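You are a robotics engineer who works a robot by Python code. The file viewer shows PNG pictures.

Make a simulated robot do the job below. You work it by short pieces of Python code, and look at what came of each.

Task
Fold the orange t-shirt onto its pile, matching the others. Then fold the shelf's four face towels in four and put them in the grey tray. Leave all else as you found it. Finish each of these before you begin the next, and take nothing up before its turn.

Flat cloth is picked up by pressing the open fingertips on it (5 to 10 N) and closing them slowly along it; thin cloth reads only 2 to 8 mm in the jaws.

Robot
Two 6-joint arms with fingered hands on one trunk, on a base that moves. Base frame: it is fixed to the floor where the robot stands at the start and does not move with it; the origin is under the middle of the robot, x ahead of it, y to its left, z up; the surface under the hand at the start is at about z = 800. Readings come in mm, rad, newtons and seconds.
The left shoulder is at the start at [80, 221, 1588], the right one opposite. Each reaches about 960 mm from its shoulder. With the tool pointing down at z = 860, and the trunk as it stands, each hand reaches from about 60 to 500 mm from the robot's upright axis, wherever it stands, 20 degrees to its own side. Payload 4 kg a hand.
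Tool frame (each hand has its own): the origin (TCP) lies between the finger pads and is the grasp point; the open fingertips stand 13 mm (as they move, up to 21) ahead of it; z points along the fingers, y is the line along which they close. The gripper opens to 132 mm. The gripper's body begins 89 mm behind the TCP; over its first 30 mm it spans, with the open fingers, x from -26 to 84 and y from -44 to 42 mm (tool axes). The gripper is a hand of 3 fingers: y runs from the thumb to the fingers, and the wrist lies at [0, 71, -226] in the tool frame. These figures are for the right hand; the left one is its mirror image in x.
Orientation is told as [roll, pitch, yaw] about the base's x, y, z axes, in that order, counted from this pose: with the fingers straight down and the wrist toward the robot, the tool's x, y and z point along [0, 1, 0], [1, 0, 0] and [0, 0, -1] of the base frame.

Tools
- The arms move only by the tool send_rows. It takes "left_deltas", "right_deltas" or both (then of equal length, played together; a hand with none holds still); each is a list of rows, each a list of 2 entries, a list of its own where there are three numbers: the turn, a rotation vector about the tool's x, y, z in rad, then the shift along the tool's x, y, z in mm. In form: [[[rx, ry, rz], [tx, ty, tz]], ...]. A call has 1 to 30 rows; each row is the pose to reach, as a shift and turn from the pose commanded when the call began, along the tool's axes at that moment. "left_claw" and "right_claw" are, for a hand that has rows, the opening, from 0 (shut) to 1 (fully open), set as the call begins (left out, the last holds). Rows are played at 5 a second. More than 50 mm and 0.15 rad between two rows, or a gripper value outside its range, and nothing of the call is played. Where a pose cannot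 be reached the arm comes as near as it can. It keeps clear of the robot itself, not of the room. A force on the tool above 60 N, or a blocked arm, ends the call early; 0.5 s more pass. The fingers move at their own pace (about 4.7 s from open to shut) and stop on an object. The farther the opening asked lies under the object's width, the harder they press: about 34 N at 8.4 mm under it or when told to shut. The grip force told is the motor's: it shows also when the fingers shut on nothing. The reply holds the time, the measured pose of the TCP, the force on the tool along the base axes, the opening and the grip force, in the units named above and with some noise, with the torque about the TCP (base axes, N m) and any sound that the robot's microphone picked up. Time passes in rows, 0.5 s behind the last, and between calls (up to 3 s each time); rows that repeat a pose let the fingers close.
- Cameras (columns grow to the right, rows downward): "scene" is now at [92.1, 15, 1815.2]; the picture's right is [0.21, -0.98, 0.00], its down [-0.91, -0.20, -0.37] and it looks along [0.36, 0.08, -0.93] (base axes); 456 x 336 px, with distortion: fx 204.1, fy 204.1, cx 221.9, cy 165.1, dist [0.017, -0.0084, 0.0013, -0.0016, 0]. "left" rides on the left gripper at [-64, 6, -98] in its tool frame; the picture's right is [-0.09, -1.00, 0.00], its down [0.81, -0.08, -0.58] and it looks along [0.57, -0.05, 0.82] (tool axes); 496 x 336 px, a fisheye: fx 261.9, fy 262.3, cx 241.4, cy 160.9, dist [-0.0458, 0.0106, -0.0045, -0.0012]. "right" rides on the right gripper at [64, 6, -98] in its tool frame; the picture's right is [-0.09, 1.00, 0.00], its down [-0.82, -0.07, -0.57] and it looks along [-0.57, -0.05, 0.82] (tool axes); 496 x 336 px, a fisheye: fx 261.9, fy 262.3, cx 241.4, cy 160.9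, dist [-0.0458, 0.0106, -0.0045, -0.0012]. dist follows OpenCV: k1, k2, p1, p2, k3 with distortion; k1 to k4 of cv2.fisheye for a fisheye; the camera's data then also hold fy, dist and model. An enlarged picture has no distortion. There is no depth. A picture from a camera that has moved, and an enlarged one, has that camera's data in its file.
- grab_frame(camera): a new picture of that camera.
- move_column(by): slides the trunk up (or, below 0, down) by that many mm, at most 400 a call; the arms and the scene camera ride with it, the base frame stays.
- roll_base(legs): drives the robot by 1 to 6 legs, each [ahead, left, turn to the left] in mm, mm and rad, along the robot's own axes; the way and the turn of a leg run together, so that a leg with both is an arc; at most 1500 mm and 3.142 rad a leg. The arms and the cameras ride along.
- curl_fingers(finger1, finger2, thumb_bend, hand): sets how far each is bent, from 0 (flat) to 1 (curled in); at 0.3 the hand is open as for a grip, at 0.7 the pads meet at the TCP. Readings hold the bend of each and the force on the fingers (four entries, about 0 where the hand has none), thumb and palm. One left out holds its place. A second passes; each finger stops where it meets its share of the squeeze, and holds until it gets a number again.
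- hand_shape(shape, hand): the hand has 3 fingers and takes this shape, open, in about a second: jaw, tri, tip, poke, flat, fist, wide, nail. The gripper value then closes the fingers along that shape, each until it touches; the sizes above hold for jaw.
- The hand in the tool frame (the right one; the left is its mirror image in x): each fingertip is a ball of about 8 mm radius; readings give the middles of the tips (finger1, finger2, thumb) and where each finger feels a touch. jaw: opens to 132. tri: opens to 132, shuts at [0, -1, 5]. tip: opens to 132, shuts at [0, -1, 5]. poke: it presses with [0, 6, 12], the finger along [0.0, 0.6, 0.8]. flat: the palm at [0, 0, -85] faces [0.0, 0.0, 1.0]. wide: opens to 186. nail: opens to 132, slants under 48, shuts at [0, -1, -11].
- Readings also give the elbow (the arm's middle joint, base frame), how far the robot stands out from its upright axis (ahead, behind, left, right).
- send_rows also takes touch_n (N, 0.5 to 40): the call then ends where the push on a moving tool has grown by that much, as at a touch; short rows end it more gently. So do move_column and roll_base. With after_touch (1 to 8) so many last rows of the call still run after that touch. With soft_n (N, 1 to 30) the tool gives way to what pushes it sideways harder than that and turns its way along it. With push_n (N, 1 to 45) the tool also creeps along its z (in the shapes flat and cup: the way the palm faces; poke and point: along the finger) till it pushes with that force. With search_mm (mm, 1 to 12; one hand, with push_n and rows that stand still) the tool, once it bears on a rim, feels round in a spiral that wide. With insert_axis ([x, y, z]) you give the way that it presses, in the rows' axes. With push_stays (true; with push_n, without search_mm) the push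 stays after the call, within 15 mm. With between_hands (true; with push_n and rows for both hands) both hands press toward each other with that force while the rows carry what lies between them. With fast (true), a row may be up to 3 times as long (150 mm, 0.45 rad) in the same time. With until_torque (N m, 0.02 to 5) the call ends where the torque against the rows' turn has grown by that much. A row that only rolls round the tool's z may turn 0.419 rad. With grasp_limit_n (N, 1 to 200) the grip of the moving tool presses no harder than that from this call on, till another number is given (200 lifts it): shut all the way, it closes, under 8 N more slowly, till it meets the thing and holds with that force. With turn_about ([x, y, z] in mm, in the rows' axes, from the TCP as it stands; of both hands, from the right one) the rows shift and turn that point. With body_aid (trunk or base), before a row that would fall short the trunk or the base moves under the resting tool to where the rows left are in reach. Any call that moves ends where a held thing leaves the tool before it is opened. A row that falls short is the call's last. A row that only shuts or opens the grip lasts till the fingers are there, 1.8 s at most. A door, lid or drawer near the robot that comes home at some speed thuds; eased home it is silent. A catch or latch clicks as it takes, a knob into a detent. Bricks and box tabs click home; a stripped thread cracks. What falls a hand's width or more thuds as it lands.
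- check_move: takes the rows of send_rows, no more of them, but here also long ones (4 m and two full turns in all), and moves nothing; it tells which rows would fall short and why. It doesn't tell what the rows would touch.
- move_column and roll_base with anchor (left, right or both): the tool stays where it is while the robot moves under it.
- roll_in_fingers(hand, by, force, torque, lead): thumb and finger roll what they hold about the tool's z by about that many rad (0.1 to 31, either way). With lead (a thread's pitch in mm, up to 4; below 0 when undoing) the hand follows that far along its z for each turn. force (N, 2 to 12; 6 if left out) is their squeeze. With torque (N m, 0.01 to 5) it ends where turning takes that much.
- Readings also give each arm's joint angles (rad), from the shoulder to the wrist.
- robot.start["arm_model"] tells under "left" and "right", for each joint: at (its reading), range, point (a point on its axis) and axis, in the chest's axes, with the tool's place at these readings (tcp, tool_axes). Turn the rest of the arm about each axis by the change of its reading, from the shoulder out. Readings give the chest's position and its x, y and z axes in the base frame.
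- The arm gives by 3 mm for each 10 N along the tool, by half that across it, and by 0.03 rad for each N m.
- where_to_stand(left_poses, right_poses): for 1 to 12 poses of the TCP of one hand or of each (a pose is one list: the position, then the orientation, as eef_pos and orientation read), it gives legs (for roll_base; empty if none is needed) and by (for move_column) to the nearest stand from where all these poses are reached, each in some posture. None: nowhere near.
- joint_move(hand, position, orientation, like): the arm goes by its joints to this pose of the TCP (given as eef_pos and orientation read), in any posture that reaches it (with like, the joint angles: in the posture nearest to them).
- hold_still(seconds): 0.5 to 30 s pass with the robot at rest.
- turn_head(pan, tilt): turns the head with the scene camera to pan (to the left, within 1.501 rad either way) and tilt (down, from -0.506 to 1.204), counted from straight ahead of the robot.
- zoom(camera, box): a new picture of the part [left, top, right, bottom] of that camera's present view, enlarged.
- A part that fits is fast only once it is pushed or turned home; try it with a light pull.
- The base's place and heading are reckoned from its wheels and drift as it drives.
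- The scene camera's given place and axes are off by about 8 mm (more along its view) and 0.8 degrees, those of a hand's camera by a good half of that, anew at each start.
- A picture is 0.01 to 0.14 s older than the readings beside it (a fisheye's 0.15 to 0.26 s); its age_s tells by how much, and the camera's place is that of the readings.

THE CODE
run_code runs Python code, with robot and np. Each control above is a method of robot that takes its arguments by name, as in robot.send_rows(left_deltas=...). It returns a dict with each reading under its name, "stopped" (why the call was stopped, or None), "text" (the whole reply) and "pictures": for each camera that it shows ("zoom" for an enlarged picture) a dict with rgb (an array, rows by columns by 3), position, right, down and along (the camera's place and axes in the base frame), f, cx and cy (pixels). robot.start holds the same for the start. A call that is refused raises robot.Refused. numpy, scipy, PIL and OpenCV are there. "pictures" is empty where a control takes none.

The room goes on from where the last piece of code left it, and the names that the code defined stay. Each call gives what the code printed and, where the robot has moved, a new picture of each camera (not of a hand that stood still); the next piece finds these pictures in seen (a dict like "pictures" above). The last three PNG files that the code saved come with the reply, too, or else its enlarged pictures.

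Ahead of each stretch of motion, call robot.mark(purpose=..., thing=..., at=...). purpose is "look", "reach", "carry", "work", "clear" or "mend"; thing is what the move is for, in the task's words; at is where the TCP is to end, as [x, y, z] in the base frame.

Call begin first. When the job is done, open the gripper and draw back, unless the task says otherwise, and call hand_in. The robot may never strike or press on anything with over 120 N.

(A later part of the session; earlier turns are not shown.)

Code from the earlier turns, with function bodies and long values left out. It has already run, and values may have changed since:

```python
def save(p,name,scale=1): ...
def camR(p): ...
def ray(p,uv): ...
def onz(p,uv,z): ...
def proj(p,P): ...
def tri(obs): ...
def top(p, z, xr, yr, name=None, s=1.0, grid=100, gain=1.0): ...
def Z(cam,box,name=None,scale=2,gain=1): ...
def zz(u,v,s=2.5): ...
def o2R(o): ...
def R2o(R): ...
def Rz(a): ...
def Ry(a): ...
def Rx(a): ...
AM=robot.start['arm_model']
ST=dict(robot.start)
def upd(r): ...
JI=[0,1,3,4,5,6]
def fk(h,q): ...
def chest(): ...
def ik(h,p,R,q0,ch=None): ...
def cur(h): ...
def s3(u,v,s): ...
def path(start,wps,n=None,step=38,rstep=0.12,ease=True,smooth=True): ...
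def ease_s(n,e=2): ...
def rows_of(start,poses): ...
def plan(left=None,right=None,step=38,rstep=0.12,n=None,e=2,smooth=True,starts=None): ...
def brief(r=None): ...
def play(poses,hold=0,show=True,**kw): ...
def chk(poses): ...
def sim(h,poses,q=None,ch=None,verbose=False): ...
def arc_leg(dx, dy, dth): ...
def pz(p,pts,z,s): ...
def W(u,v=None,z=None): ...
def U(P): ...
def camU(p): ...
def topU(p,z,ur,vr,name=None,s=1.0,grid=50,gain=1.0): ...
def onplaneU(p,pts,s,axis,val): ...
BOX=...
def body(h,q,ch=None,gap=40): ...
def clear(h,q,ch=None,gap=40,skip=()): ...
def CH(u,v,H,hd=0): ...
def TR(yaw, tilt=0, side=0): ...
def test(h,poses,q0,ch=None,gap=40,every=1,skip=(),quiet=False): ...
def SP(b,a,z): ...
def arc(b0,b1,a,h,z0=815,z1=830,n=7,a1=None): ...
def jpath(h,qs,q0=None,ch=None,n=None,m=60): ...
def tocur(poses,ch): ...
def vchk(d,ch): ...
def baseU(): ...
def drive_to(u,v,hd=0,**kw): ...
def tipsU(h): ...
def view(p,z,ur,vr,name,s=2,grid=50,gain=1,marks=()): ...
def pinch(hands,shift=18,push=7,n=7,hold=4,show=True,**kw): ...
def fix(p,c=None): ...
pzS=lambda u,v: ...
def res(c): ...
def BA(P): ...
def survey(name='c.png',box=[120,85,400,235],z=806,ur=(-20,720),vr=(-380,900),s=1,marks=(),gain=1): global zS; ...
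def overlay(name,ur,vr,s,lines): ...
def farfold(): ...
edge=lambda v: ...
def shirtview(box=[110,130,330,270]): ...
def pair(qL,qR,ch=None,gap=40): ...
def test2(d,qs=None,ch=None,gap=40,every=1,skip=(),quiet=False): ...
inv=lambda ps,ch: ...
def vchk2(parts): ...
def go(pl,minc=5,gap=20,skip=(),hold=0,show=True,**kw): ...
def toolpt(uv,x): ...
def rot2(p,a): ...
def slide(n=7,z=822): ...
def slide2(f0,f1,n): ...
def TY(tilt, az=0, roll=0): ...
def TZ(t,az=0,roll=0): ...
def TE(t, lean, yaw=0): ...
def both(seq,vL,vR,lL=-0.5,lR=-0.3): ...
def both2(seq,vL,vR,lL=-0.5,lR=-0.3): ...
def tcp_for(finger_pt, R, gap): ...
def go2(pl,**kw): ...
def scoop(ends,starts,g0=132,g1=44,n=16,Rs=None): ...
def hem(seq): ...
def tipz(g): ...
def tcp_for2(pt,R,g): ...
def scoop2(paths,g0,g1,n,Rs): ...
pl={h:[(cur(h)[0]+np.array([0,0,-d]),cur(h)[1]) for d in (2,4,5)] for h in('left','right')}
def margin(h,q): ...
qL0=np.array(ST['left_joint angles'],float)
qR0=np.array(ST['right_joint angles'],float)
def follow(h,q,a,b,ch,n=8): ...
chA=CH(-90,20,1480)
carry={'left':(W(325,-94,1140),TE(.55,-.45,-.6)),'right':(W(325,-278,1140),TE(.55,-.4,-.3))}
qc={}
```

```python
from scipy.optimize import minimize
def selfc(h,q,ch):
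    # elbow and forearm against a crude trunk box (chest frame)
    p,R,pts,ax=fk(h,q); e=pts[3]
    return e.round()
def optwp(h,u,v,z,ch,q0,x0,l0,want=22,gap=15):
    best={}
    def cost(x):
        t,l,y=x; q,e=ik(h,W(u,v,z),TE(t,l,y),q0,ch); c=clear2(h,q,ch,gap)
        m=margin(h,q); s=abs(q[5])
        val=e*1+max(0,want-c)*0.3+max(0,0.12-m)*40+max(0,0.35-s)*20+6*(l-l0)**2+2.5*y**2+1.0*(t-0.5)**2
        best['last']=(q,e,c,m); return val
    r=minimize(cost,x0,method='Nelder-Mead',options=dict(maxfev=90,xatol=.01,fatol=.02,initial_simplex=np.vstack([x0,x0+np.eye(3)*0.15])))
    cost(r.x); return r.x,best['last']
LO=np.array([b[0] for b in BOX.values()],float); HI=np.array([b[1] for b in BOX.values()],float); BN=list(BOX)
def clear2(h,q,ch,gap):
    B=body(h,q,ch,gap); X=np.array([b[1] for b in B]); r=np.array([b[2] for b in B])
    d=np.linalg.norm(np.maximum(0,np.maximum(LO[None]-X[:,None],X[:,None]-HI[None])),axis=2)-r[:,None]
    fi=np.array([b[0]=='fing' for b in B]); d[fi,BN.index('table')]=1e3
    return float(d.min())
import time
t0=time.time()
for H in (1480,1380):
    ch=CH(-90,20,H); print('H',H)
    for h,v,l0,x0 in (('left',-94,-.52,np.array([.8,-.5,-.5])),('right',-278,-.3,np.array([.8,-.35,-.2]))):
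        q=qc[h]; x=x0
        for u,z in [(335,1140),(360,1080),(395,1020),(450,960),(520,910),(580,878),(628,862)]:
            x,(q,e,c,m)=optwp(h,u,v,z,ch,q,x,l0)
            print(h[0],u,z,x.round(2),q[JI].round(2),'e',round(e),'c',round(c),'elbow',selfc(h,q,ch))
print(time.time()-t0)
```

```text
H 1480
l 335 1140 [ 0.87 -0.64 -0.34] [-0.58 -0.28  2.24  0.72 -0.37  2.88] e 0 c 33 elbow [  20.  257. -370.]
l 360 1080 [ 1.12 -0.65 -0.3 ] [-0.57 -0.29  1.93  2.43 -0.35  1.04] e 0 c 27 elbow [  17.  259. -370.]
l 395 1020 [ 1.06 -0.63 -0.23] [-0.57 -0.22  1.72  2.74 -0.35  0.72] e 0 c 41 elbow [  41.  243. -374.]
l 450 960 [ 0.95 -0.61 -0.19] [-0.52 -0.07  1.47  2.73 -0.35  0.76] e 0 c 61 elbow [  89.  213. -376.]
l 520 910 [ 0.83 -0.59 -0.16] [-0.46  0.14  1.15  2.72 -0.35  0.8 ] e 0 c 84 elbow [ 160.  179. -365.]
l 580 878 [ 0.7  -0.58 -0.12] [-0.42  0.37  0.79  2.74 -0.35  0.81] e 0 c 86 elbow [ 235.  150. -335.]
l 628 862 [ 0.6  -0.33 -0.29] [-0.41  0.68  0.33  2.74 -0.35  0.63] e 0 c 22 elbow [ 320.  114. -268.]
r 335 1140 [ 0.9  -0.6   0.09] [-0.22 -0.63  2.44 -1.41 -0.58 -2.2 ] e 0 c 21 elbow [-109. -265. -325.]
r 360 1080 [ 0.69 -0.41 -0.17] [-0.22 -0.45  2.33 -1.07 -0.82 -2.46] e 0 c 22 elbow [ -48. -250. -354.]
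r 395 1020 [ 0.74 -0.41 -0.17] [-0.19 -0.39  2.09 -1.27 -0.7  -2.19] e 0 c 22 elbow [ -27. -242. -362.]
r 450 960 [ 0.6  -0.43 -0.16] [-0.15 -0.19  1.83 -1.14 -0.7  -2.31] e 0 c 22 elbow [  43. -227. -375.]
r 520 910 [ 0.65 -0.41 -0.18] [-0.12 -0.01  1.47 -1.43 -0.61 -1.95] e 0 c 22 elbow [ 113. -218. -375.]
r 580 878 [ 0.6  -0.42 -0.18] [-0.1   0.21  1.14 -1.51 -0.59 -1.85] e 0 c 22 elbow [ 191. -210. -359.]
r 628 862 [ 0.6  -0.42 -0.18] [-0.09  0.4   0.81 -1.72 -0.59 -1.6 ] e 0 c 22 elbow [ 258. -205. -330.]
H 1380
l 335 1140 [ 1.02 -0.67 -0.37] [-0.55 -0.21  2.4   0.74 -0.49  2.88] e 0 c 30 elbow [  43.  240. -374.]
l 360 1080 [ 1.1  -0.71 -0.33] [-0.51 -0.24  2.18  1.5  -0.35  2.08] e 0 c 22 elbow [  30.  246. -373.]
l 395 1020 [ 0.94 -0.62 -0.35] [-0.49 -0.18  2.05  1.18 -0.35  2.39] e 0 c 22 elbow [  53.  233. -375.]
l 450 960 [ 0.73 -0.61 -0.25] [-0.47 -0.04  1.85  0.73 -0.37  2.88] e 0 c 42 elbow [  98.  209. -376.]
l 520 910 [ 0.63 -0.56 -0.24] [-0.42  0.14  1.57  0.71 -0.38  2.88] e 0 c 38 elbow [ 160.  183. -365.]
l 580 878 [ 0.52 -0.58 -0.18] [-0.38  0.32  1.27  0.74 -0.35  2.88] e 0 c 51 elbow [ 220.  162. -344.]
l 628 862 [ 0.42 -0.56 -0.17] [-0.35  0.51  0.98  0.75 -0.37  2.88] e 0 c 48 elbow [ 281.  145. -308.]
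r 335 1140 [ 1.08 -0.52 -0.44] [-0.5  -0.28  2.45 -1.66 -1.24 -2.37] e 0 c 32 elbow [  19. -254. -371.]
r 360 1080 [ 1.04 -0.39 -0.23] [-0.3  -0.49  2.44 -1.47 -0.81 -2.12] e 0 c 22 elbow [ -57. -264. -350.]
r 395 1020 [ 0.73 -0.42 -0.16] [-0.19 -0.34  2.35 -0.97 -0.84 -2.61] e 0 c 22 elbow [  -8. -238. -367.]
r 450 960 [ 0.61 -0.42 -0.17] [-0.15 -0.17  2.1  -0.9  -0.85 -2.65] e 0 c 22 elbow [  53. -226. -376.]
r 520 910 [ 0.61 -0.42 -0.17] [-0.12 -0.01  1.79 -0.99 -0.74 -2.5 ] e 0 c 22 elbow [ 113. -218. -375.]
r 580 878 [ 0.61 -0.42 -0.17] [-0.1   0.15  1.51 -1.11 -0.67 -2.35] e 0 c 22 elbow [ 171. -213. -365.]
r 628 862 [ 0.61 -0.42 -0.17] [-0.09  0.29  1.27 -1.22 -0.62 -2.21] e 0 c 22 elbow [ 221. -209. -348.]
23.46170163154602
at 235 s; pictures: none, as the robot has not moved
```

```python
def mk(seq,v): return [(W(u,v,z),TE(t,l,y)) for u,z,t,l,y in seq]
sL=[(315,1140,1.2,-.58,-.25),(350,1085,1.1,-.6,-.33),(395,1025,.95,-.6,-.4),(450,965,.8,-.58,-.45),(520,912,.64,-.55,-.45),(580,880,.5,-.52,-.42),(628,864,.33,-.5,-.4)]
sR=[(315,1140,1.2,-.4,-.25),(350,1085,1.1,-.4,-.25),(395,1025,.95,-.4,-.25),(450,965,.8,-.4,-.25),(520,912,.64,-.4,-.25),(580,880,.5,-.4,-.25),(628,864,.33,-.4,-.25)]
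for H in (1400,1440):
    chB=CH(-85,20,H)
    lay={'left':mk(sL,-96),'right':mk(sR,-278)}
    c0={h:tocur([lay[h][0]],chB) for h in lay}
    up={'left':[(W(10,828,900),TE(1.35,-.52))],'right':[(W(-15,643,900),TE(1.35,-.28))]}
    p1=plan(left=up['left']+c0['left'],right=up['right']+c0['right'],n=12)
    BOXs=dict(BOX)
    q=test2(p1,gap=15,every=4,skip=tuple(BOX))
    p2=plan(left=lay['left'][1:],right=lay['right'][1:],starts={h:lay[h][0] for h in lay},n=16)
    q2=test2(p2,qs=q,ch=chB,gap=15,every=2)
    vchk2([(p1,None),(p2,chB)])
```

```text
l [ -6 831 836] [-0.06 -0.16  1.54  2.69 -0.9   0.61] e0 (1000000000.0, None, None) r [-45 645 831] [-0.65 -0.15  1.53 -2.36 -1.19 -1.03] e0 (1000000000.0, None, None) (114, 'wrist', 'wrist')
 l [  1 810 937] [-0.08 -0.17  1.95  2.2  -0.49  1.24] e0 (1000000000.0, None, None) r [-20 628 931] [-0.61 -0.14  1.91 -1.99 -0.9  -1.56] e0 (1000000000.0, None, None) (118, 'flange', 'flange')
 l [-98 707 991] [-0.39 -0.3   2.26  1.66 -0.24  1.77] e0 (1000000000.0, None, None) r [-101  526  990] [-0.55 -0.33  2.31 -1.77 -0.95 -1.93] e0 (1000000000.0, None, None) (95, 'flange', 'flange')
 l [-190  626  999] [-0.75 -0.37  2.35  0.35 -0.02  3.  ] e13 (1000000000.0, None, None) r [-188  444  999] [-0.45 -0.63  2.53 -1.77 -0.96 -1.89] e0 (1000000000.0, None, None) (91, 'fing', 'flange')
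max err 13.0 jump 1.02 {'left': (1000000000.0,), 'right': (1000000000.0,), 'pair': (88, 'fing', 'flange')}
 l [ 320  -96 1131] [-0.74 -0.36  2.33  0.37 -0.03  3.  ] e8 (55, 'fing', 'shelf') r [ 320 -278 1131] [-0.43 -0.62  2.51 -1.76 -0.95 -1.89] e0 (-14, 'upper', 'right') (89, 'fing', 'flange')
 l [ 348  -96 1088] [-0.63 -0.31  2.21  1.35 -0.16  2.12] e0 (34, 'cam', 'shelf') r [ 348 -278 1088] [-0.36 -0.54  2.39 -1.68 -0.89 -1.91] e0 (7, 'upper', 'right') (86, 'fing', 'flange')
 l [ 385  -96 1038] [-0.51 -0.21  2.06  1.34 -0.33  2.2 ] e0 (23, 'flange', 'shelf') r [ 384 -278 1038] [-0.29 -0.44  2.26 -1.53 -0.83 -2.01] e0 (29, 'upper', 'right') (90, 'fing', 'flange')
 l [424 -96 991] [-0.43 -0.1   1.88  1.31 -0.45  2.27] e0 (24, 'flange', 'shelf') r [ 424 -278  991] [-0.23 -0.31  2.11 -1.39 -0.8  -2.11] e0 (28, 'flange', 'shelf') (93, 'fing', 'flange')
 l [469 -96 948] [-0.38  0.03  1.68  1.26 -0.52  2.32] e0 (26, 'wrist', 'shelf') r [ 469 -278  949] [-0.18 -0.18  1.94 -1.26 -0.78 -2.21] e0 (28, 'cam', 'right') (93, 'flange', 'wrist')
 l [519 -96 912] [-0.35  0.19  1.45  1.19 -0.55  2.37] e0 (24, 'wrist', 'shelf') r [ 519 -278  913] [-0.14 -0.02  1.73 -1.15 -0.77 -2.3 ] e0 (21, 'wrist', 'shelf') (86, 'flange', 'wrist')
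 l [574 -96 883] [-0.33  0.37  1.17  1.09 -0.54  2.44] e0 (32, 'wrist', 'shelf') r [ 573 -278  883] [-0.11  0.17  1.48 -1.03 -0.77 -2.4 ] e0 (22, 'wrist', 'shelf') (77, 'flange', 'wrist')
 l [619 -96 866] [-0.32  0.59  0.84  0.99 -0.55  2.53] e0 (26, 'wrist', 'shelf') r [ 619 -278  866] [-0.09  0.37  1.22 -0.9  -0.8  -2.51] e0 (18, 'wrist', 'shelf') (69, 'flange', 'wrist')
 l [628 -96 864] [-0.32  0.65  0.75  0.99 -0.54  2.53] e0 (24, 'wrist', 'shelf') r [ 628 -278  864] [-0.08  0.42  1.16 -0.87 -0.81 -2.53] e0 (16, 'wrist', 'shelf') (68, 'flange', 'wrist')
max err 7.8 jump 0.62 {'left': (16, 'flange', 'shelf'), 'right': (-14, 'upper', 'right'), 'pair': (68, 'flange', 'wrist')}
left hand would fall short: row 12, 13 (row 12: joint 6 at its end (1 is at the shoulder); short by 25.0 mm and 0.017 rad; another posture of the arm reaches the last pose; with body_aid the robot looks for a place from which the rows are in reach)
 l [ -6 831 836] [-0.06 -0.16  1.54  2.69 -0.9   0.61] e0 (1000000000.0, None, None) r [-46 645 831] [-0.65 -0.15  1.53 -2.37 -1.19 -1.03] e0 (1000000000.0, None, None) (114, 'wrist', 'wrist')
 l [  1 810 923] [-0.08 -0.17  1.91  2.26 -0.51  1.17] e0 (1000000000.0, None, None) r [-19 629 920] [-0.61 -0.14  1.88 -2.02 -0.91 -1.52] e0 (1000000000.0, None, None) (118, 'flange', 'flange')
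 l [-98 707 955] [-0.39 -0.32  2.17  2.08 -0.27  1.34] e0 (1000000000.0, None, None) r [-102  527  954] [-0.55 -0.36  2.22 -1.84 -0.98 -1.8 ] e0 (1000000000.0, None, None) (95, 'flange', 'flange')
 l [-190  626  959] [-0.74 -0.39  2.27  2.86 -0.06  0.49] e14 (1000000000.0, None, None) r [-188  444  959] [-0.45 -0.65  2.42 -1.86 -0.99 -1.74] e0 (1000000000.0, None, None) (91, 'fing', 'flange')
max err 14.1 jump 0.53 {'left': (1000000000.0,), 'right': (1000000000.0,), 'pair': (88, 'fing', 'flange')}
 l [ 320  -96 1131] [-0.73 -0.38  2.24  2.86 -0.07  0.51] e9 (54, 'fing', 'shelf') r [ 320 -278 1131] [-0.43 -0.64  2.4  -1.85 -0.98 -1.74] e0 (-17, 'upper', 'right') (88, 'fing', 'flange')
 l [ 348  -96 1088] [-0.63 -0.33  2.11  2.07 -0.18  1.38] e0 (34, 'cam', 'shelf') r [ 348 -278 1088] [-0.36 -0.56  2.28 -1.78 -0.91 -1.75] e0 (5, 'upper', 'right') (86, 'fing', 'flange')
 l [ 385  -96 1038] [-0.51 -0.22  1.95  1.69 -0.33  1.84] e0 (23, 'flange', 'shelf') r [ 384 -278 1038] [-0.29 -0.45  2.15 -1.64 -0.84 -1.85] e0 (28, 'upper', 'right') (90, 'fing', 'flange')
 l [424 -96 991] [-0.43 -0.1   1.77  1.55 -0.44  2.  ] e0 (24, 'flange', 'shelf') r [ 424 -278  991] [-0.23 -0.32  2.   -1.51 -0.78 -1.95] e0 (28, 'flange', 'shelf') (93, 'fing', 'flange')
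 l [469 -96 948] [-0.38  0.04  1.56  1.46 -0.5   2.09] e0 (20, 'wrist', 'shelf') r [ 469 -278  949] [-0.18 -0.18  1.82 -1.38 -0.75 -2.05] e0 (28, 'cam', 'right') (97, 'fing', 'flange')
 l [519 -96 912] [-0.35  0.2   1.32  1.39 -0.52  2.14] e0 (22, 'wrist', 'shelf') r [ 519 -278  913] [-0.14 -0.01  1.61 -1.26 -0.73 -2.14] e0 (18, 'wrist', 'shelf') (91, 'flange', 'wrist')
 l [574 -96 883] [-0.33  0.4   1.01  1.31 -0.5   2.19] e0 (30, 'wrist', 'shelf') r [ 573 -278  883] [-0.11  0.18  1.35 -1.15 -0.72 -2.24] e0 (20, 'wrist', 'shelf') (82, 'flange', 'wrist')
 l [619 -96 866] [-0.32  0.66  0.59  1.28 -0.47  2.2 ] e0 (10, 'fore', 'shelf') r [ 619 -278  866] [-0.09  0.39  1.08 -1.   -0.73 -2.36] e0 (16, 'wrist', 'shelf') (73, 'flange', 'wrist')
 l [628 -96 864] [-0.32  0.76  0.42  1.37 -0.46  2.1 ] e0 (-9, 'fore', 'shelf') r [ 628 -278  864] [-0.08  0.44  1.01 -0.98 -0.73 -2.38] e0 (14, 'wrist', 'shelf') (72, 'flange', 'wrist')
max err 8.9 jump 0.71 {'left': (-9, 'fore', 'shelf'), 'right': (-17, 'upper', 'right'), 'pair': (72, 'flange', 'wrist')}
left hand would fall short: row 11, 12, 13 (row 11: joint 4 at its end (1 is at the shoulder); short by 11.0 mm and 0.0 rad; another posture of the arm reaches the last pose; with body_aid the robot looks for a place from which the rows are in reach)
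at 235 s; pictures: scene
```

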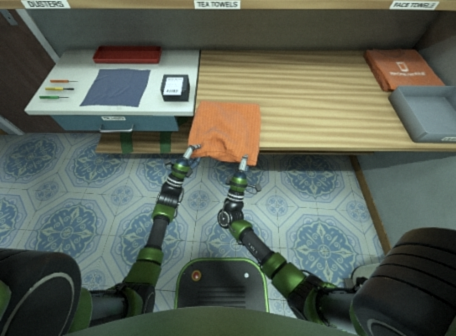

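```python
def optwp(h,u,v,z,ch,q0,x0,l0,tw,want=25,gap=15,smin=0.4):
    best={}
    def cost(x):
        t,l,y=x; q,e=ik(h,W(u,v,z),TE(t,l,y),q0,ch); c=clear2(h,q,ch,gap)
        m=margin(h,q); s=abs(q[5])
        val=e*1+max(0,want-c)*0.3+max(0,0.12-m)*40+max(0,smin-s)*20+6*(l-l0)**2+2.5*y**2+4.0*(t-tw)**2
        best['last']=(q,e,c,m); return val
    r=minimize(cost,x0,method='Nelder-Mead',options=dict(maxfev=110,xatol=.01,fatol=.02,initial_simplex=np.vstack([x0,x0+np.eye(3)*0.12])))
    cost(r.x); return r.x,best['last']
for H,bv in ((1410,35),):
    ch=CH(-90,bv,H); print('H',H)
    for h,v,l0,x0 in (('left',-96,-.52,np.array([.95,-.65,-.4])),('right',-278,-.3,np.array([.95,-.5,-.3]))):
        q=qc[h]; x=x0
        for u,z,tw in [(318,1130,.9),(350,1080,.9),(395,1020,.85),(450,962,.75),(520,912,.6),(580,880,.45),(625,864,.3)]:
            x,(q,e,c,m)=optwp(h,u,v,z,ch,q,x,l0,tw)
            print(h[0],u,z,x.round(2),q[JI].round(2),'e',round(e),'c',round(c),'elbow',selfc(h,q,ch))
```

```text
H 1410
l 318 1130 [ 0.96 -0.64 -0.42] [-0.62 -0.25  2.34  0.71 -0.43  2.88] e 0 c 43 elbow [  33.  251. -372.]
l 350 1080 [ 1.13 -0.72 -0.38] [-0.53 -0.25  2.07  1.85 -0.4   1.72] e 0 c 25 elbow [  31.  247. -373.]
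l 395 1020 [ 1.01 -0.7  -0.36] [-0.48 -0.16  1.89  1.78 -0.4   1.8 ] e 0 c 25 elbow [  59.  229. -376.]
l 450 962 [ 0.67 -0.59 -0.31] [-0.49  0.    1.77  0.74 -0.4   2.87] e 0 c 30 elbow [ 112.  201. -374.]
l 520 912 [ 0.59 -0.62 -0.29] [-0.41  0.19  1.41  1.06 -0.4   2.57] e 0 c 26 elbow [ 178.  176. -360.]
l 580 880 [ 0.42 -0.58 -0.23] [-0.39  0.4   1.11  0.79 -0.4   2.85] e 0 c 32 elbow [ 246.  150. -329.]
l 625 864 [ 0.29 -0.51 -0.25] [-0.37  0.64  0.74  0.76 -0.41  2.84] e 0 c 25 elbow [ 315.  126. -277.]
r 318 1130 [ 1.06 -0.48 -0.42] [-0.46 -0.43  2.45 -1.65 -1.19 -2.21] e 0 c 25 elbow [ -31. -276. -357.]
r 350 1080 [ 0.94 -0.4  -0.18] [-0.19 -0.54  2.44 -1.33 -0.7  -2.2 ] e 0 c 25 elbow [ -80. -253. -341.]
r 395 1020 [ 0.86 -0.4  -0.19] [-0.15 -0.41  2.24 -1.29 -0.68 -2.2 ] e 0 c 25 elbow [ -35. -239. -359.]
r 450 962 [ 0.77 -0.4  -0.2 ] [-0.12 -0.24  1.99 -1.24 -0.67 -2.23] e 0 c 25 elbow [  26. -229. -373.]
r 520 912 [ 0.65 -0.43 -0.18] [-0.09 -0.02  1.69 -1.16 -0.66 -2.31] e 0 c 25 elbow [ 107. -219. -376.]
r 580 880 [ 0.49 -0.45 -0.19] [-0.08  0.21  1.4  -1.04 -0.71 -2.43] e 0 c 25 elbow [ 192. -213. -359.]
r 625 864 [ 0.37 -0.47 -0.2 ] [-0.07  0.41  1.11 -0.99 -0.73 -2.48] e 0 c 25 elbow [ 260. -209. -329.]
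at 235 s; pictures: none, as the robot has not moved
```

```python
sL=[(318,1130,1.0,-.68,-.42),(350,1078,1.02,-.68,-.41),(395,1018,.92,-.66,-.39),(450,962,.76,-.63,-.36),(520,912,.59,-.6,-.33),(580,880,.43,-.56,-.3),(625,864,.29,-.52,-.29)]
sR=[(318,1130,1.0,-.48,-.38),(350,1078,.96,-.43,-.26),(395,1018,.87,-.41,-.2),(450,962,.76,-.41,-.19),(520,912,.62,-.43,-.19),(580,880,.46,-.45,-.19),(625,864,.32,-.46,-.2)]
chB=CH(-90,35,1405)
lay={'left':mk(sL,-96),'right':mk(sR,-278)}
c0={h:tocur([lay[h][0]],chB) for h in lay}
print([U(c0[h][0][0]).round() for h in c0])
up={'left':[(W(-30,800,900),TE(1.35,-.62,-.2))],'right':[(W(-50,617,900),TE(1.3,-.36,-.15))]}
p1=plan(left=up['left']+c0['left'],right=up['right']+c0['right'],n=13)
q=test2(p1,gap=15,every=1,skip=tuple(BOX))
p2=plan(left=lay['left'][1:],right=lay['right'][1:],starts={h:lay[h][0] for h in lay},n=16)
q2=test2(p2,qs=q,ch=chB,gap=15,every=2)
r=vchk2([(p1,None),(p2,chB)])
```

```text
[array([-182.,  611.,  984.]), array([-180.,  429.,  984.])]
 l [-12 828 831] [-0.05 -0.16  1.52  2.66 -0.94  0.64] e0 (1000000000.0, None, None) r [-53 641 828] [-0.67 -0.16  1.53 -2.35 -1.22 -1.05] e0 (1000000000.0, None, None) (118, 'wrist', 'wrist')
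 l [-15 823 850] [-0.02 -0.17  1.61  2.55 -0.89  0.81] e0 (1000000000.0, None, None) r [-53 637 848] [-0.68 -0.17  1.62 -2.26 -1.18 -1.19] e0 (1000000000.0, None, None) (127, 'wrist', 'wrist')
 l [-21 814 876] [ 0.   -0.17  1.71  2.39 -0.85  1.05] e0 (1000000000.0, None, None) r [-51 629 876] [-0.69 -0.16  1.74 -2.13 -1.15 -1.39] e0 (1000000000.0, None, None) (126, 'flange', 'flange')
 l [-28 803 896] [ 0.02 -0.16  1.79  2.23 -0.84  1.28] e0 (1000000000.0, None, None) r [-50 619 897] [-0.69 -0.14  1.82 -2.02 -1.14 -1.58] e0 (1000000000.0, None, None) (115, 'fing', 'flange')
 l [-38 789 912] [-0.   -0.17  1.87  2.12 -0.8   1.43] e0 (1000000000.0, None, None) r [-51 606 914] [-0.67 -0.13  1.89 -1.94 -1.13 -1.71] e0 (1000000000.0, None, None) (104, 'fing', 'flange')
 l [-50 772 928] [-0.04 -0.19  1.96  2.01 -0.75  1.57] e0 (1000000000.0, None, None) r [-57 590 929] [-0.66 -0.14  1.97 -1.87 -1.13 -1.82] e0 (1000000000.0, None, None) (95, 'fing', 'flange')
 l [-65 752 942] [-0.09 -0.21  2.04  1.89 -0.69  1.72] e0 (1000000000.0, None, None) r [-68 571 944] [-0.64 -0.16  2.05 -1.8  -1.13 -1.93] e0 (1000000000.0, None, None) (88, 'fing', 'flange')
 l [-84 730 955] [-0.15 -0.22  2.12  1.75 -0.64  1.87] e0 (1000000000.0, None, None) r [-84 548 957] [-0.62 -0.19  2.14 -1.74 -1.14 -2.03] e0 (1000000000.0, None, None) (83, 'fing', 'flange')
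 l [-105  704  966] [-0.23 -0.24  2.19  1.6  -0.59  2.04] e0 (1000000000.0, None, None) r [-103  523  968] [-0.59 -0.23  2.24 -1.69 -1.15 -2.12] e0 (1000000000.0, None, None) (79, 'fing', 'flange')
 l [-128  676  975] [-0.33 -0.25  2.25  1.42 -0.53  2.23] e0 (1000000000.0, None, None) r [-126  494  977] [-0.56 -0.28  2.33 -1.64 -1.16 -2.2 ] e0 (1000000000.0, None, None) (72, 'flange', 'wrist')
 l [-154  644  981] [-0.45 -0.25  2.3   1.19 -0.48  2.44] e0 (1000000000.0, None, None) r [-152  463  982] [-0.51 -0.35  2.42 -1.59 -1.17 -2.26] e0 (1000000000.0, None, None) (64, 'flange', 'wrist')
 l [-172  622  984] [-0.54 -0.25  2.32  1.02 -0.45  2.61] e0 (1000000000.0, None, None) r [-171  440  984] [-0.46 -0.4   2.47 -1.56 -1.16 -2.29] e0 (1000000000.0, None, None) (59, 'fing', 'wrist')
 l [-182  611  984] [-0.59 -0.25  2.32  0.92 -0.43  2.7 ] e0 (1000000000.0, None, None) r [-180  429  984] [-0.44 -0.43  2.5  -1.54 -1.15 -2.3 ] e0 (1000000000.0, None, None) (56, 'fing', 'wrist')
max err 0.0 jump 0.24 {'left': (1000000000.0,), 'right': (1000000000.0,), 'pair': (56, 'fing', 'wrist')}
 l [ 323  -96 1121] [-0.58 -0.25  2.29  0.99 -0.42  2.63] e0 (34, 'cam', 'shelf') r [ 323 -278 1121] [-0.41 -0.45  2.49 -1.53 -1.11 -2.27] e0 (27, 'upper', 'right') (63, 'fing', 'wrist')
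 l [ 349  -96 1079] [-0.53 -0.23  2.14  1.36 -0.39  2.24] e0 (21, 'cam', 'shelf') r [ 349 -278 1079] [-0.29 -0.49  2.41 -1.44 -0.88 -2.17] e0 (32, 'fing', 'right') (86, 'fing', 'flange')
 l [ 384  -96 1031] [-0.5  -0.16  1.99  1.4  -0.4   2.2 ] e0 (18, 'flange', 'shelf') r [ 384 -278 1031] [-0.19 -0.42  2.28 -1.34 -0.74 -2.18] e0 (29, 'cam', 'right') (94, 'fing', 'flange')
 l [424 -96 987] [-0.46 -0.07  1.83  1.29 -0.41  2.32] e0 (28, 'flange', 'shelf') r [ 424 -278  987] [-0.14 -0.32  2.12 -1.25 -0.68 -2.24] e0 (26, 'cam', 'right') (97, 'fing', 'flange')
 l [468 -96 947] [-0.43  0.05  1.65  1.15 -0.42  2.47] e0 (32, 'wrist', 'shelf') r [ 468 -278  947] [-0.11 -0.18  1.94 -1.16 -0.68 -2.32] e0 (25, 'cam', 'right') (96, 'flange', 'wrist')
 l [517 -96 914] [-0.4   0.19  1.44  1.04 -0.44  2.58] e0 (23, 'wrist', 'shelf') r [ 517 -278  914] [-0.09 -0.02  1.73 -1.09 -0.69 -2.39] e0 (23, 'wrist', 'shelf') (87, 'flange', 'wrist')
 l [569 -96 885] [-0.38  0.38  1.17  0.91 -0.46  2.71] e0 (29, 'wrist', 'shelf') r [ 569 -278  885] [-0.08  0.17  1.47 -0.99 -0.73 -2.49] e0 (20, 'wrist', 'shelf') (74, 'flange', 'wrist')
 l [615 -96 867] [-0.36  0.6   0.82  0.83 -0.46  2.76] e0 (26, 'wrist', 'shelf') r [ 615 -278  867] [-0.07  0.38  1.19 -0.91 -0.76 -2.56] e0 (20, 'wrist', 'shelf') (63, 'flange', 'wrist')
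 l [625 -96 864] [-0.36  0.66  0.72  0.84 -0.45  2.74] e0 (24, 'wrist', 'shelf') r [ 625 -278  864] [-0.06  0.42  1.12 -0.9  -0.77 -2.57] e0 (20, 'wrist', 'shelf') (61, 'flange', 'wrist')
max err 0.0 jump 0.23 {'left': (18, 'flange', 'shelf'), 'right': (17, 'wrist', 'shelf'), 'pair': (61, 'flange', 'wrist')}
every row is in reach
at 235 s; pictures: scene
```

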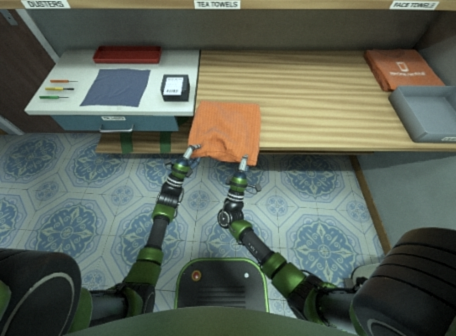

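```python
p=cur('left')[0]
robot.mark(purpose='carry',thing='orange t-shirt',at=list(W(625,-96,864)))
r=upd(robot.move_column(by=205)); brief(r)
zl=Z('left',[0,0,496,336],'a.png',2,gain=1.2)
zr=Z('right',[0,0,496,336],'b.png',2,gain=1)
sc=fix(Z('scene',[165,95,295,195],'c.png',2))
```

```text
left pos [166.7, 813.2, 1025.8] ori [0.539, 1.499, 2.944] F [-0.8, 1.8, -1.5] gap 16.8 grip 25.0 q [-0.066, -0.155, 0.0, 1.485, 2.717, -0.969, 0.565]
right pos [85.4, 640.0, 1021.6] ori [0.288, 1.503, 2.938] F [-5.6, -0.2, -1.7] gap 13.6 grip 25.1 q [-0.663, -0.159, 0.0, 1.48, -2.389, -1.248, -0.986]
t 237.7 base [-420.3, 846.1, -0.206] chest [-419.2, 847.1, 1464.3] stopped: None
at 238 s; pictures: scene, right, left, a.png, b.png, c.png
```

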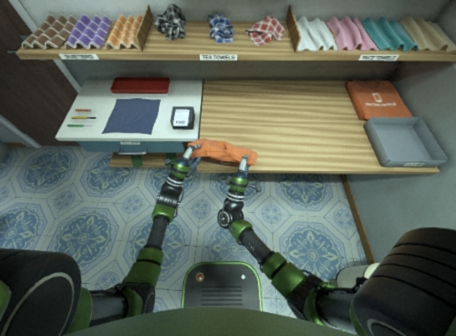

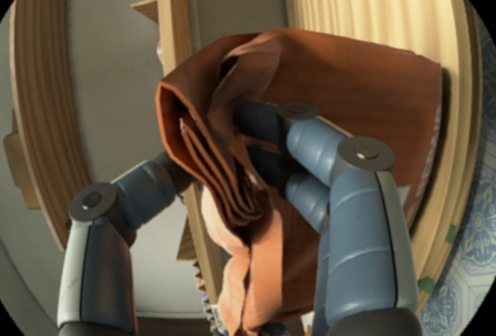

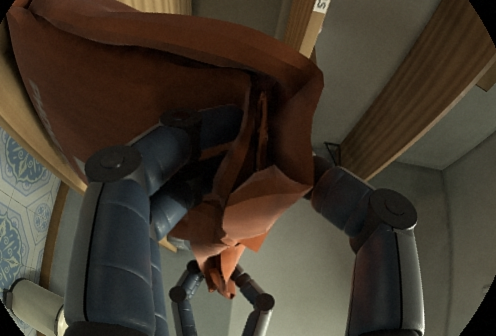

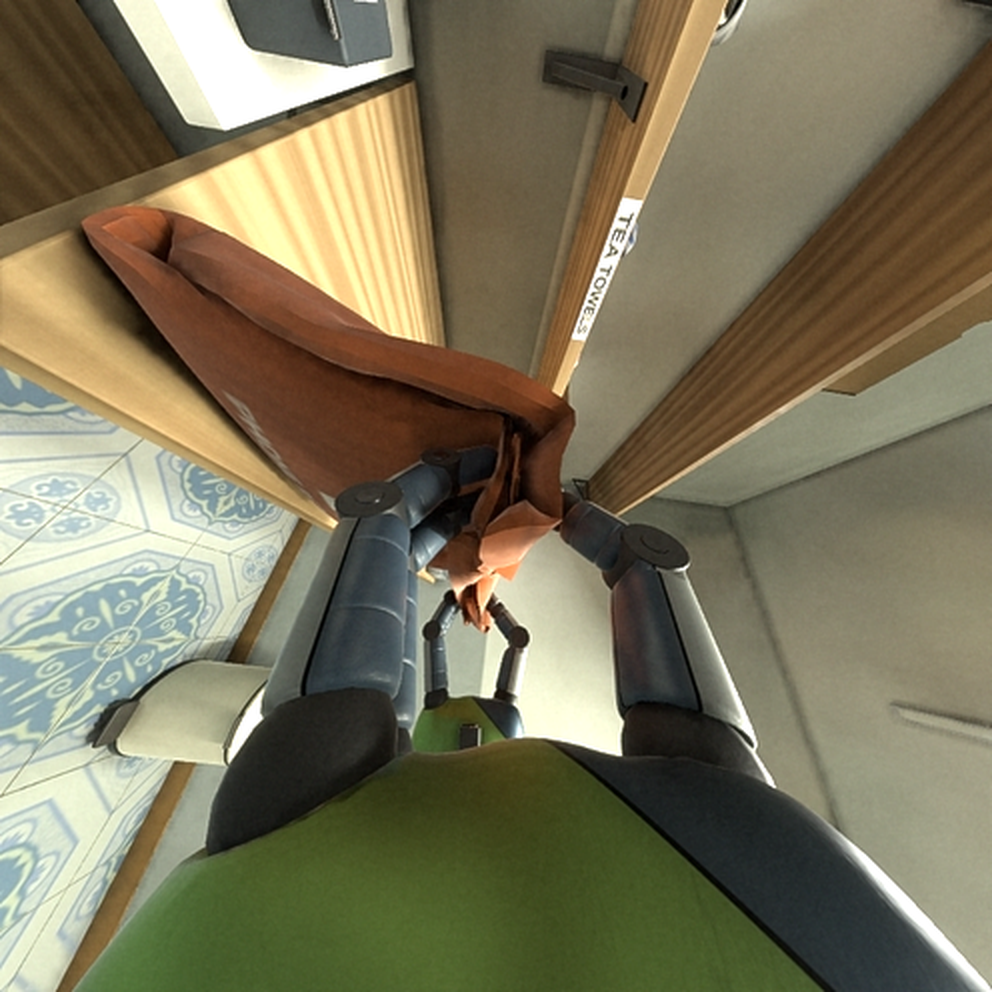

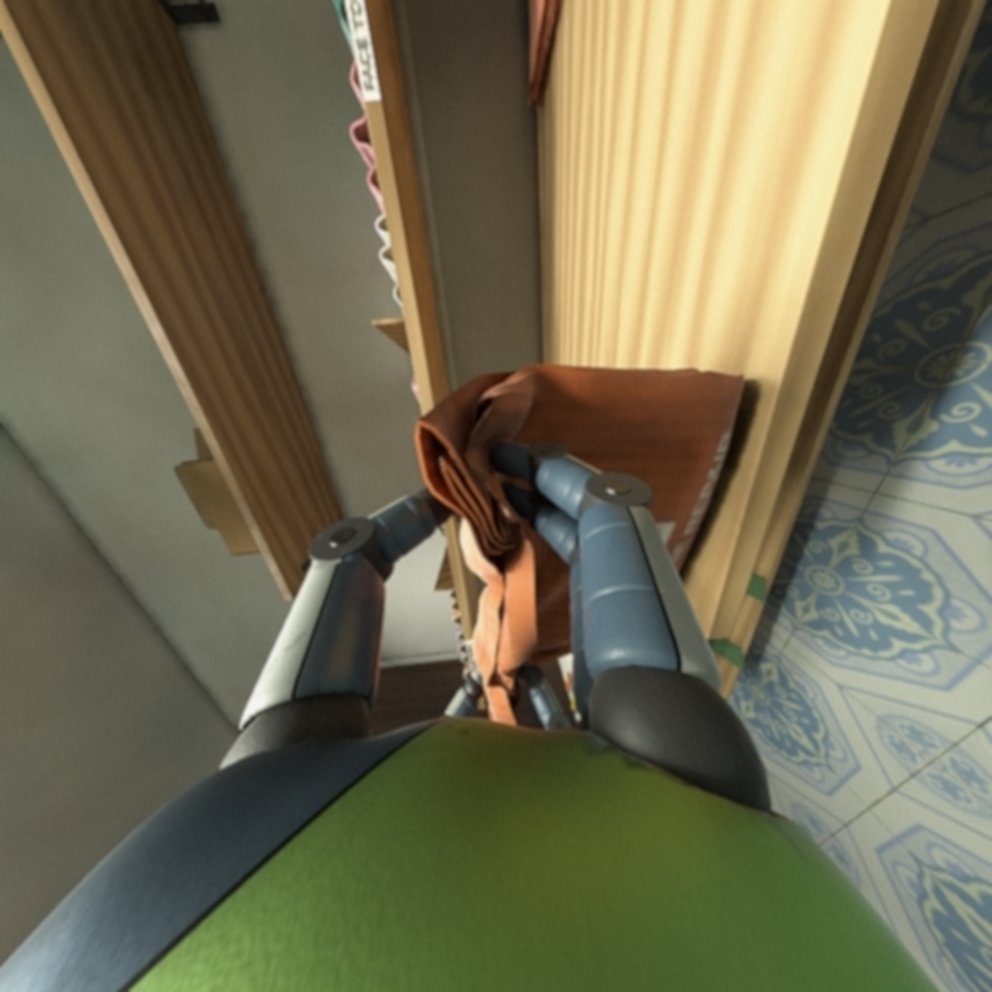

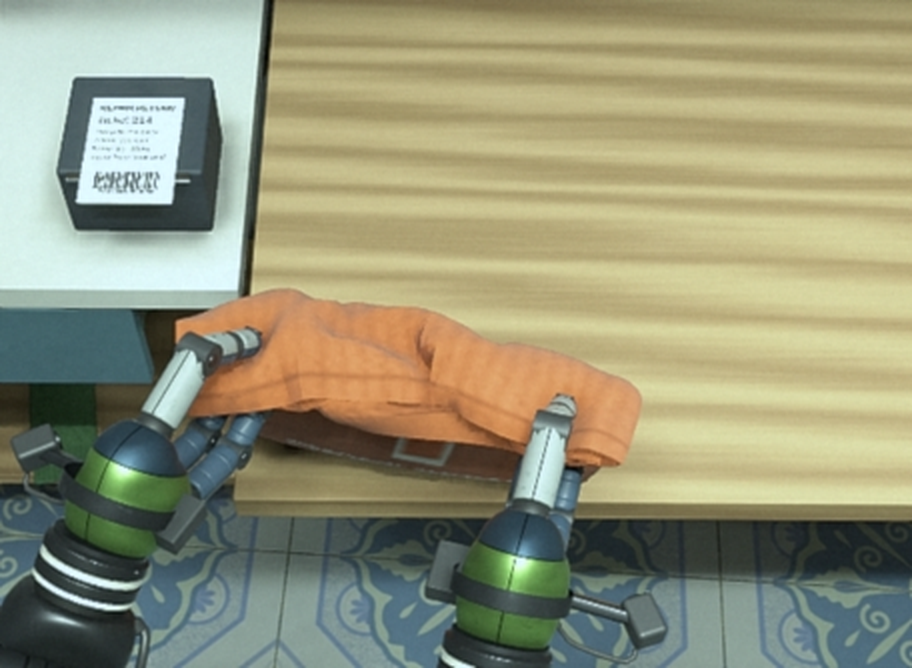

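```python
c0={h:tocur([lay[h][0]],chB) for h in lay}
up={'left':[(W(-28,803,1106),TE(1.35,-.62,-.2))],'right':[(W(-46,619,1104),TE(1.3,-.36,-.15))]}
p1=plan(left=up['left']+c0['left'],right=up['right']+c0['right'],n=17)
r=go2(p1,gap=15,hold=1)
zl=Z('left',[0,0,496,336],'a.png',2,gain=1.2)
zr=Z('right',[0,0,496,336],'b.png',2,gain=1)
print(U(cur('left')[0]),U(cur('right')[0]))
```

```text
rows 17 clear (56, 'fing', 'wrist', 'pair', 16) ikerr 0.0 reach True
left pos [-48.0, 635.0, 1189.8] ori [0.677, 1.0, 2.515] F [0.3, 0.7, -1.4] gap 16.1 grip 25.4 q [-0.599, -0.25, 0.0, 2.332, 0.894, -0.426, 2.724]
right pos [-84.8, 456.6, 1189.7] ori [0.48, 1.002, 2.555] F [-5.3, -0.5, 0.0] gap 12.9 grip 25.5 q [-0.433, -0.442, 0.0, 2.508, -1.546, -1.145, -2.292]
t 242.1 base [-420.3, 846.1, -0.206] chest [-420.3, 846.6, 1464.3] stopped: None
[-182.37048389  610.13933376 1189.8       ] [-180.26203399  427.99555967 1189.7       ]
at 243 s; pictures: scene, right, left, a.png, b.png
```

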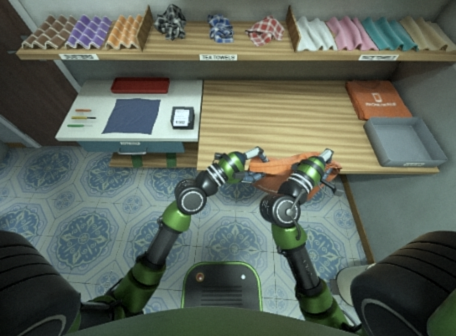

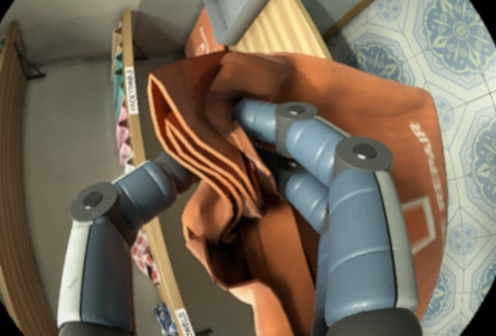

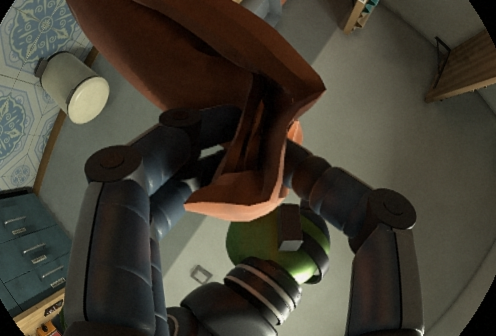

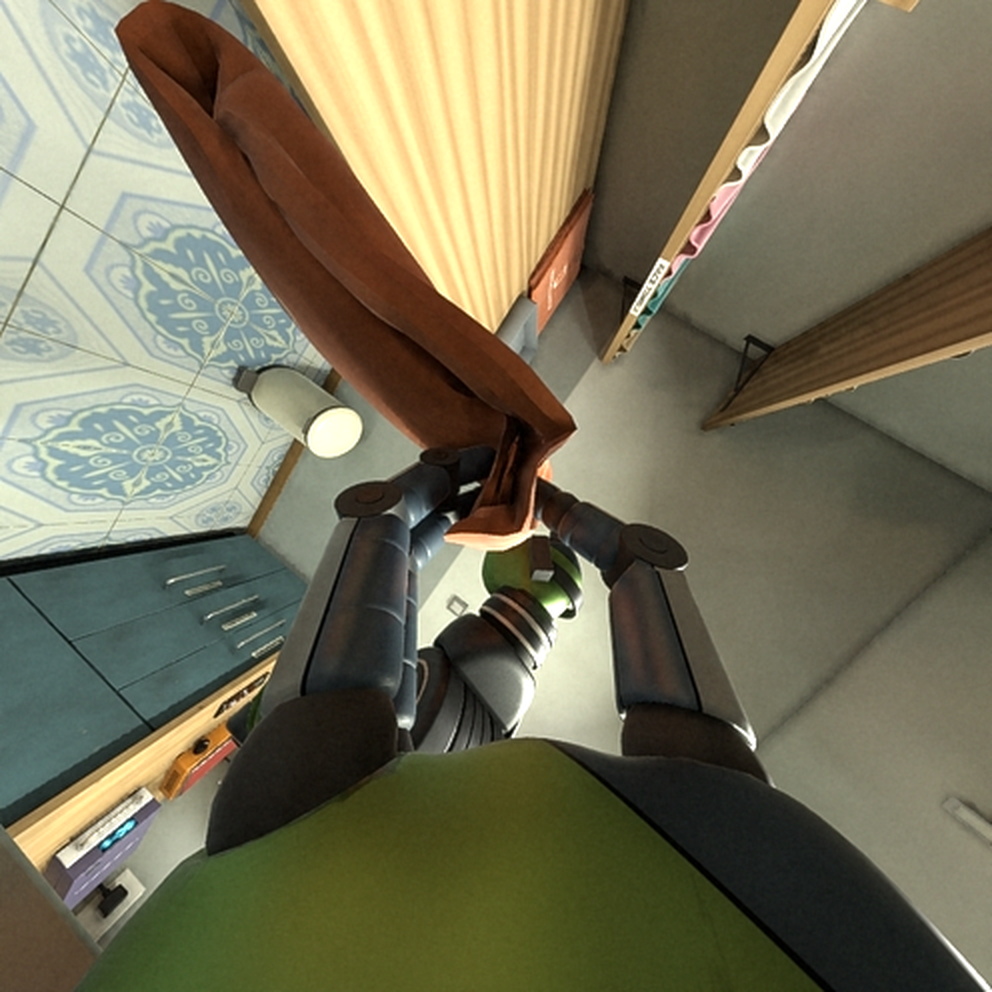

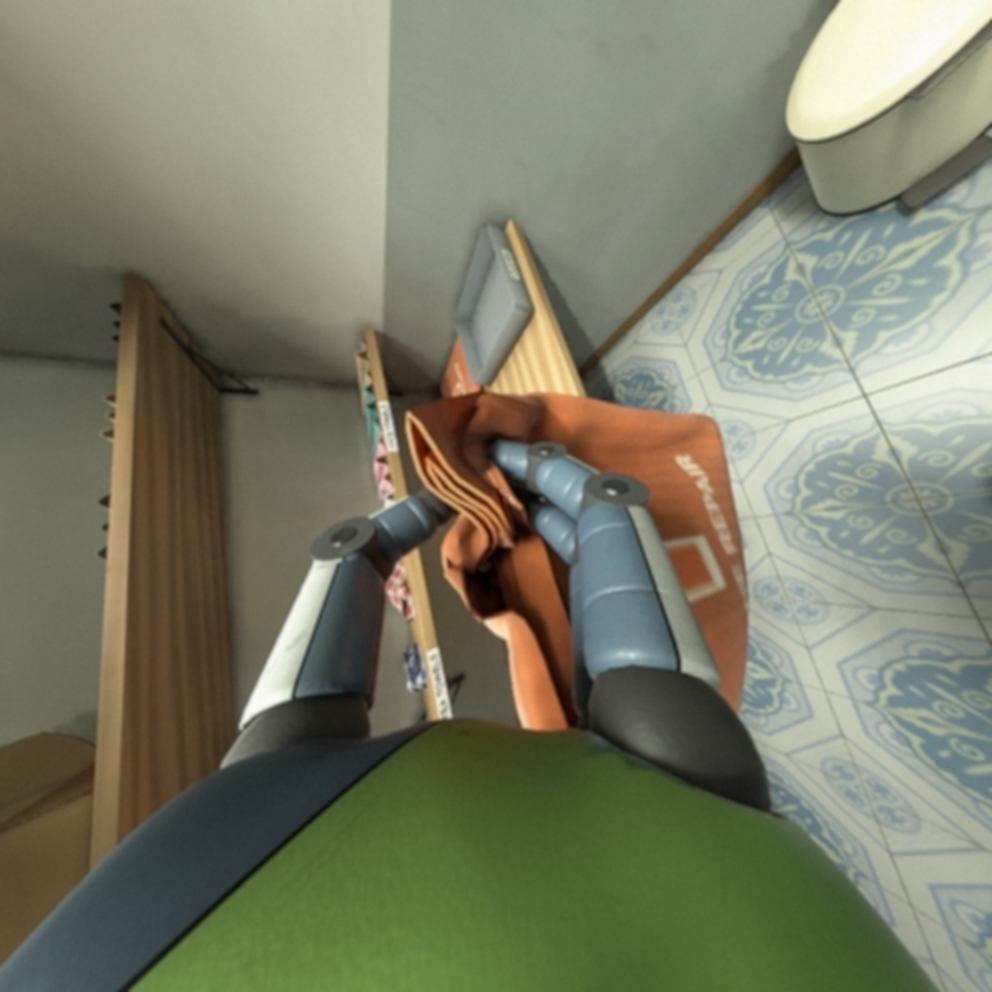

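```python
sc=fix(Z('scene',[225,125,350,220],'c.png',2,gain=1.3))
print(ST['stands out'])
```

```text
[440.0, 290.0, 330.0, 350.0]
at 243 s; pictures: c.png
```

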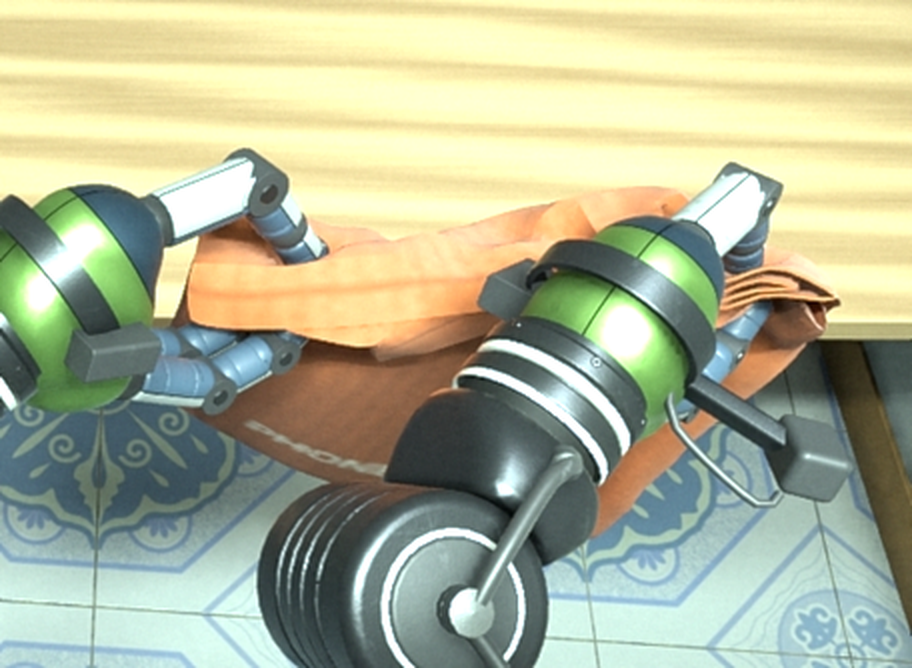

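```python
X,e=tri([(zr,[s3(715,420,2)]),(sc,[s3(588,545,2)])]); print('R bottom',U(X).round(),e)
X,e=tri([(zl,[s3(118,28,2)]),(sc,[s3(170,390,2)])]); print('L bottom',U(X).round(),e)
for v in (660,650,640,630): print(v,onplaneU(zl,[(118,28),(165,2),(575,428)],2,1,v).round())
X,e=tri([(zr,[s3(682,455,2)]),(sc,[s3(560,540,2)])]); print('R',U(X).round(),e)
print(U(np.array(zl['position'])),U(np.array(zr['position'])))
```

```text
R bottom [-182.  384.  876.] [3.418637011452388, 3.4183753702729542]
L bottom [-107.  638.  930.] [2.357858716894778, 2.3572850725926298]
660 [[-123.  660.  995.]
 [-109.  660. 1012.]
 [-151.  660. 1204.]]
650 [[-116.  650.  963.]
 [-100.  650.  983.]
 [-148.  650. 1204.]]
640 [[-109.  640.  932.]
 [ -91.  640.  954.]
 [-145.  640. 1204.]]
630 [[-102.  630.  900.]
 [ -82.  630.  925.]
 [-143.  630. 1204.]]
R [-171.  412.  909.] [16.033461520324018, 16.03360737967111]
[-168.82027174  726.2024276  1204.5       ] [-279.19421499  454.49883423 1246.9       ]
at 243 s; pictures: none, as the robot has not moved
```

```python
qLn=np.array(ST['left_joint angles'],float); qRn=np.array(ST['right_joint angles'],float)
for H in (1480,1540):
    ch=CH(-95,35,H); print('H',H)
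    for u in (290,265):
        x,(q,e,c,m)=optwp('left',u,-96,1130,ch,qLn,np.array([.7,-.6,-.5]),-.52,.35)
        print('l',u,x.round(2),q[JI].round(2),'e',round(e),'c',round(c),'elbow',selfc('left',q,ch),'wrist',fk('left',q)[2][5].round())
    for u in (315,295):
        x,(q,e,c,m)=optwp('right',u,-275,1130,ch,qRn,np.array([.7,-.45,-.1]),-.3,.35)
        print('r',u,x.round(2),q[JI].round(2),'e',round(e),'c',round(c),'elbow',selfc('right',q,ch),'wrist',fk('right',q)[2][5].round())
    q2=qLn.copy(); q2[4]=2.4; q2[5]=0.6; q2[6]=1.0
    for u in (300,275):
        x,(q,e,c,m)=optwp('left',u,-96,1130,ch,q2,np.array([.6,-.3,.1]),-.52,.35)
        print('l+',u,x.round(2),q[JI].round(2),'e',round(e),'c',round(c),'elbow',selfc('left',q,ch),'wrist',fk('left',q)[2][5].round())
```

```text
H 1480
l 290 [ 0.74 -0.72 -0.46] [-0.57 -0.27  2.24  0.86 -0.56  2.88] e 0 c 56 elbow [  24.  254. -371.] wrist [ 301.   76. -272.]
l 265 [ 0.68 -0.65 -0.61] [-0.56 -0.26  2.28  0.86 -0.73  2.88] e 0 c 68 elbow [  27.  251. -372.] wrist [ 301.   78. -256.]
r 315 [ 0.4  -0.5  -0.38] [-0.27 -0.22  2.45 -0.95 -1.44 -2.87] e 0 c 37 elbow [  36. -234. -374.] wrist [ 319. -157. -195.]
r 295 [ 0.97 -0.48 -0.05] [-0.24 -0.75  2.45 -1.64 -0.65 -1.86] e 0 c 25 elbow [-143. -276. -301.] wrist [ 191. -195. -295.]
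l+ 300 [ 0.35 -0.52 -0.  ] [-0.91 -0.07  2.32  2.67  1.19  0.93] e 0 c 70 elbow [  85.  210. -376.] wrist [ 262.  -19. -190.]
l+ 275 [ 0.35 -0.52  0.  ] [-0.99 -0.11  2.36  2.59  1.21  0.99] e 0 c 95 elbow [  76.  222. -376.] wrist [ 235.  -20. -191.]
H 1540
l 290 [ 0.65 -0.69 -0.45] [-0.59 -0.29  2.13  0.83 -0.5   2.88] e 0 c 57 elbow [  20.  258. -370.] wrist [ 302.   69. -315.]
l 265 [ 0.67 -0.7  -0.44] [-0.65 -0.35  2.16  0.82 -0.43  2.88] e 0 c 83 elbow [   3.  276. -365.] wrist [ 275.   70. -320.]
r 315 [ 0.38 -0.46 -0.17] [-0.16 -0.41  2.41 -0.74 -1.09 -2.88] e 0 c 25 elbow [ -35. -240. -359.] wrist [ 287. -188. -249.]
r 295 [ 0.41 -0.45 -0.21] [-0.19 -0.47  2.45 -0.81 -1.09 -2.79] e 0 c 26 elbow [ -55. -248. -352.] wrist [ 267. -185. -251.]
l+ 300 [ 0.35 -0.52 -0.  ] [-0.91 -0.15  2.21  2.62  1.02  1.04] e 0 c 70 elbow [  66.  235. -376.] wrist [ 262.  -19. -250.]
l+ 275 [ 0.35 -0.52  0.  ] [-0.99 -0.19  2.24  2.54  1.05  1.11] e 0 c 95 elbow [  59.  248. -375.] wrist [ 235.  -20. -251.]
at 243 s; pictures: none, as the robot has not moved
```

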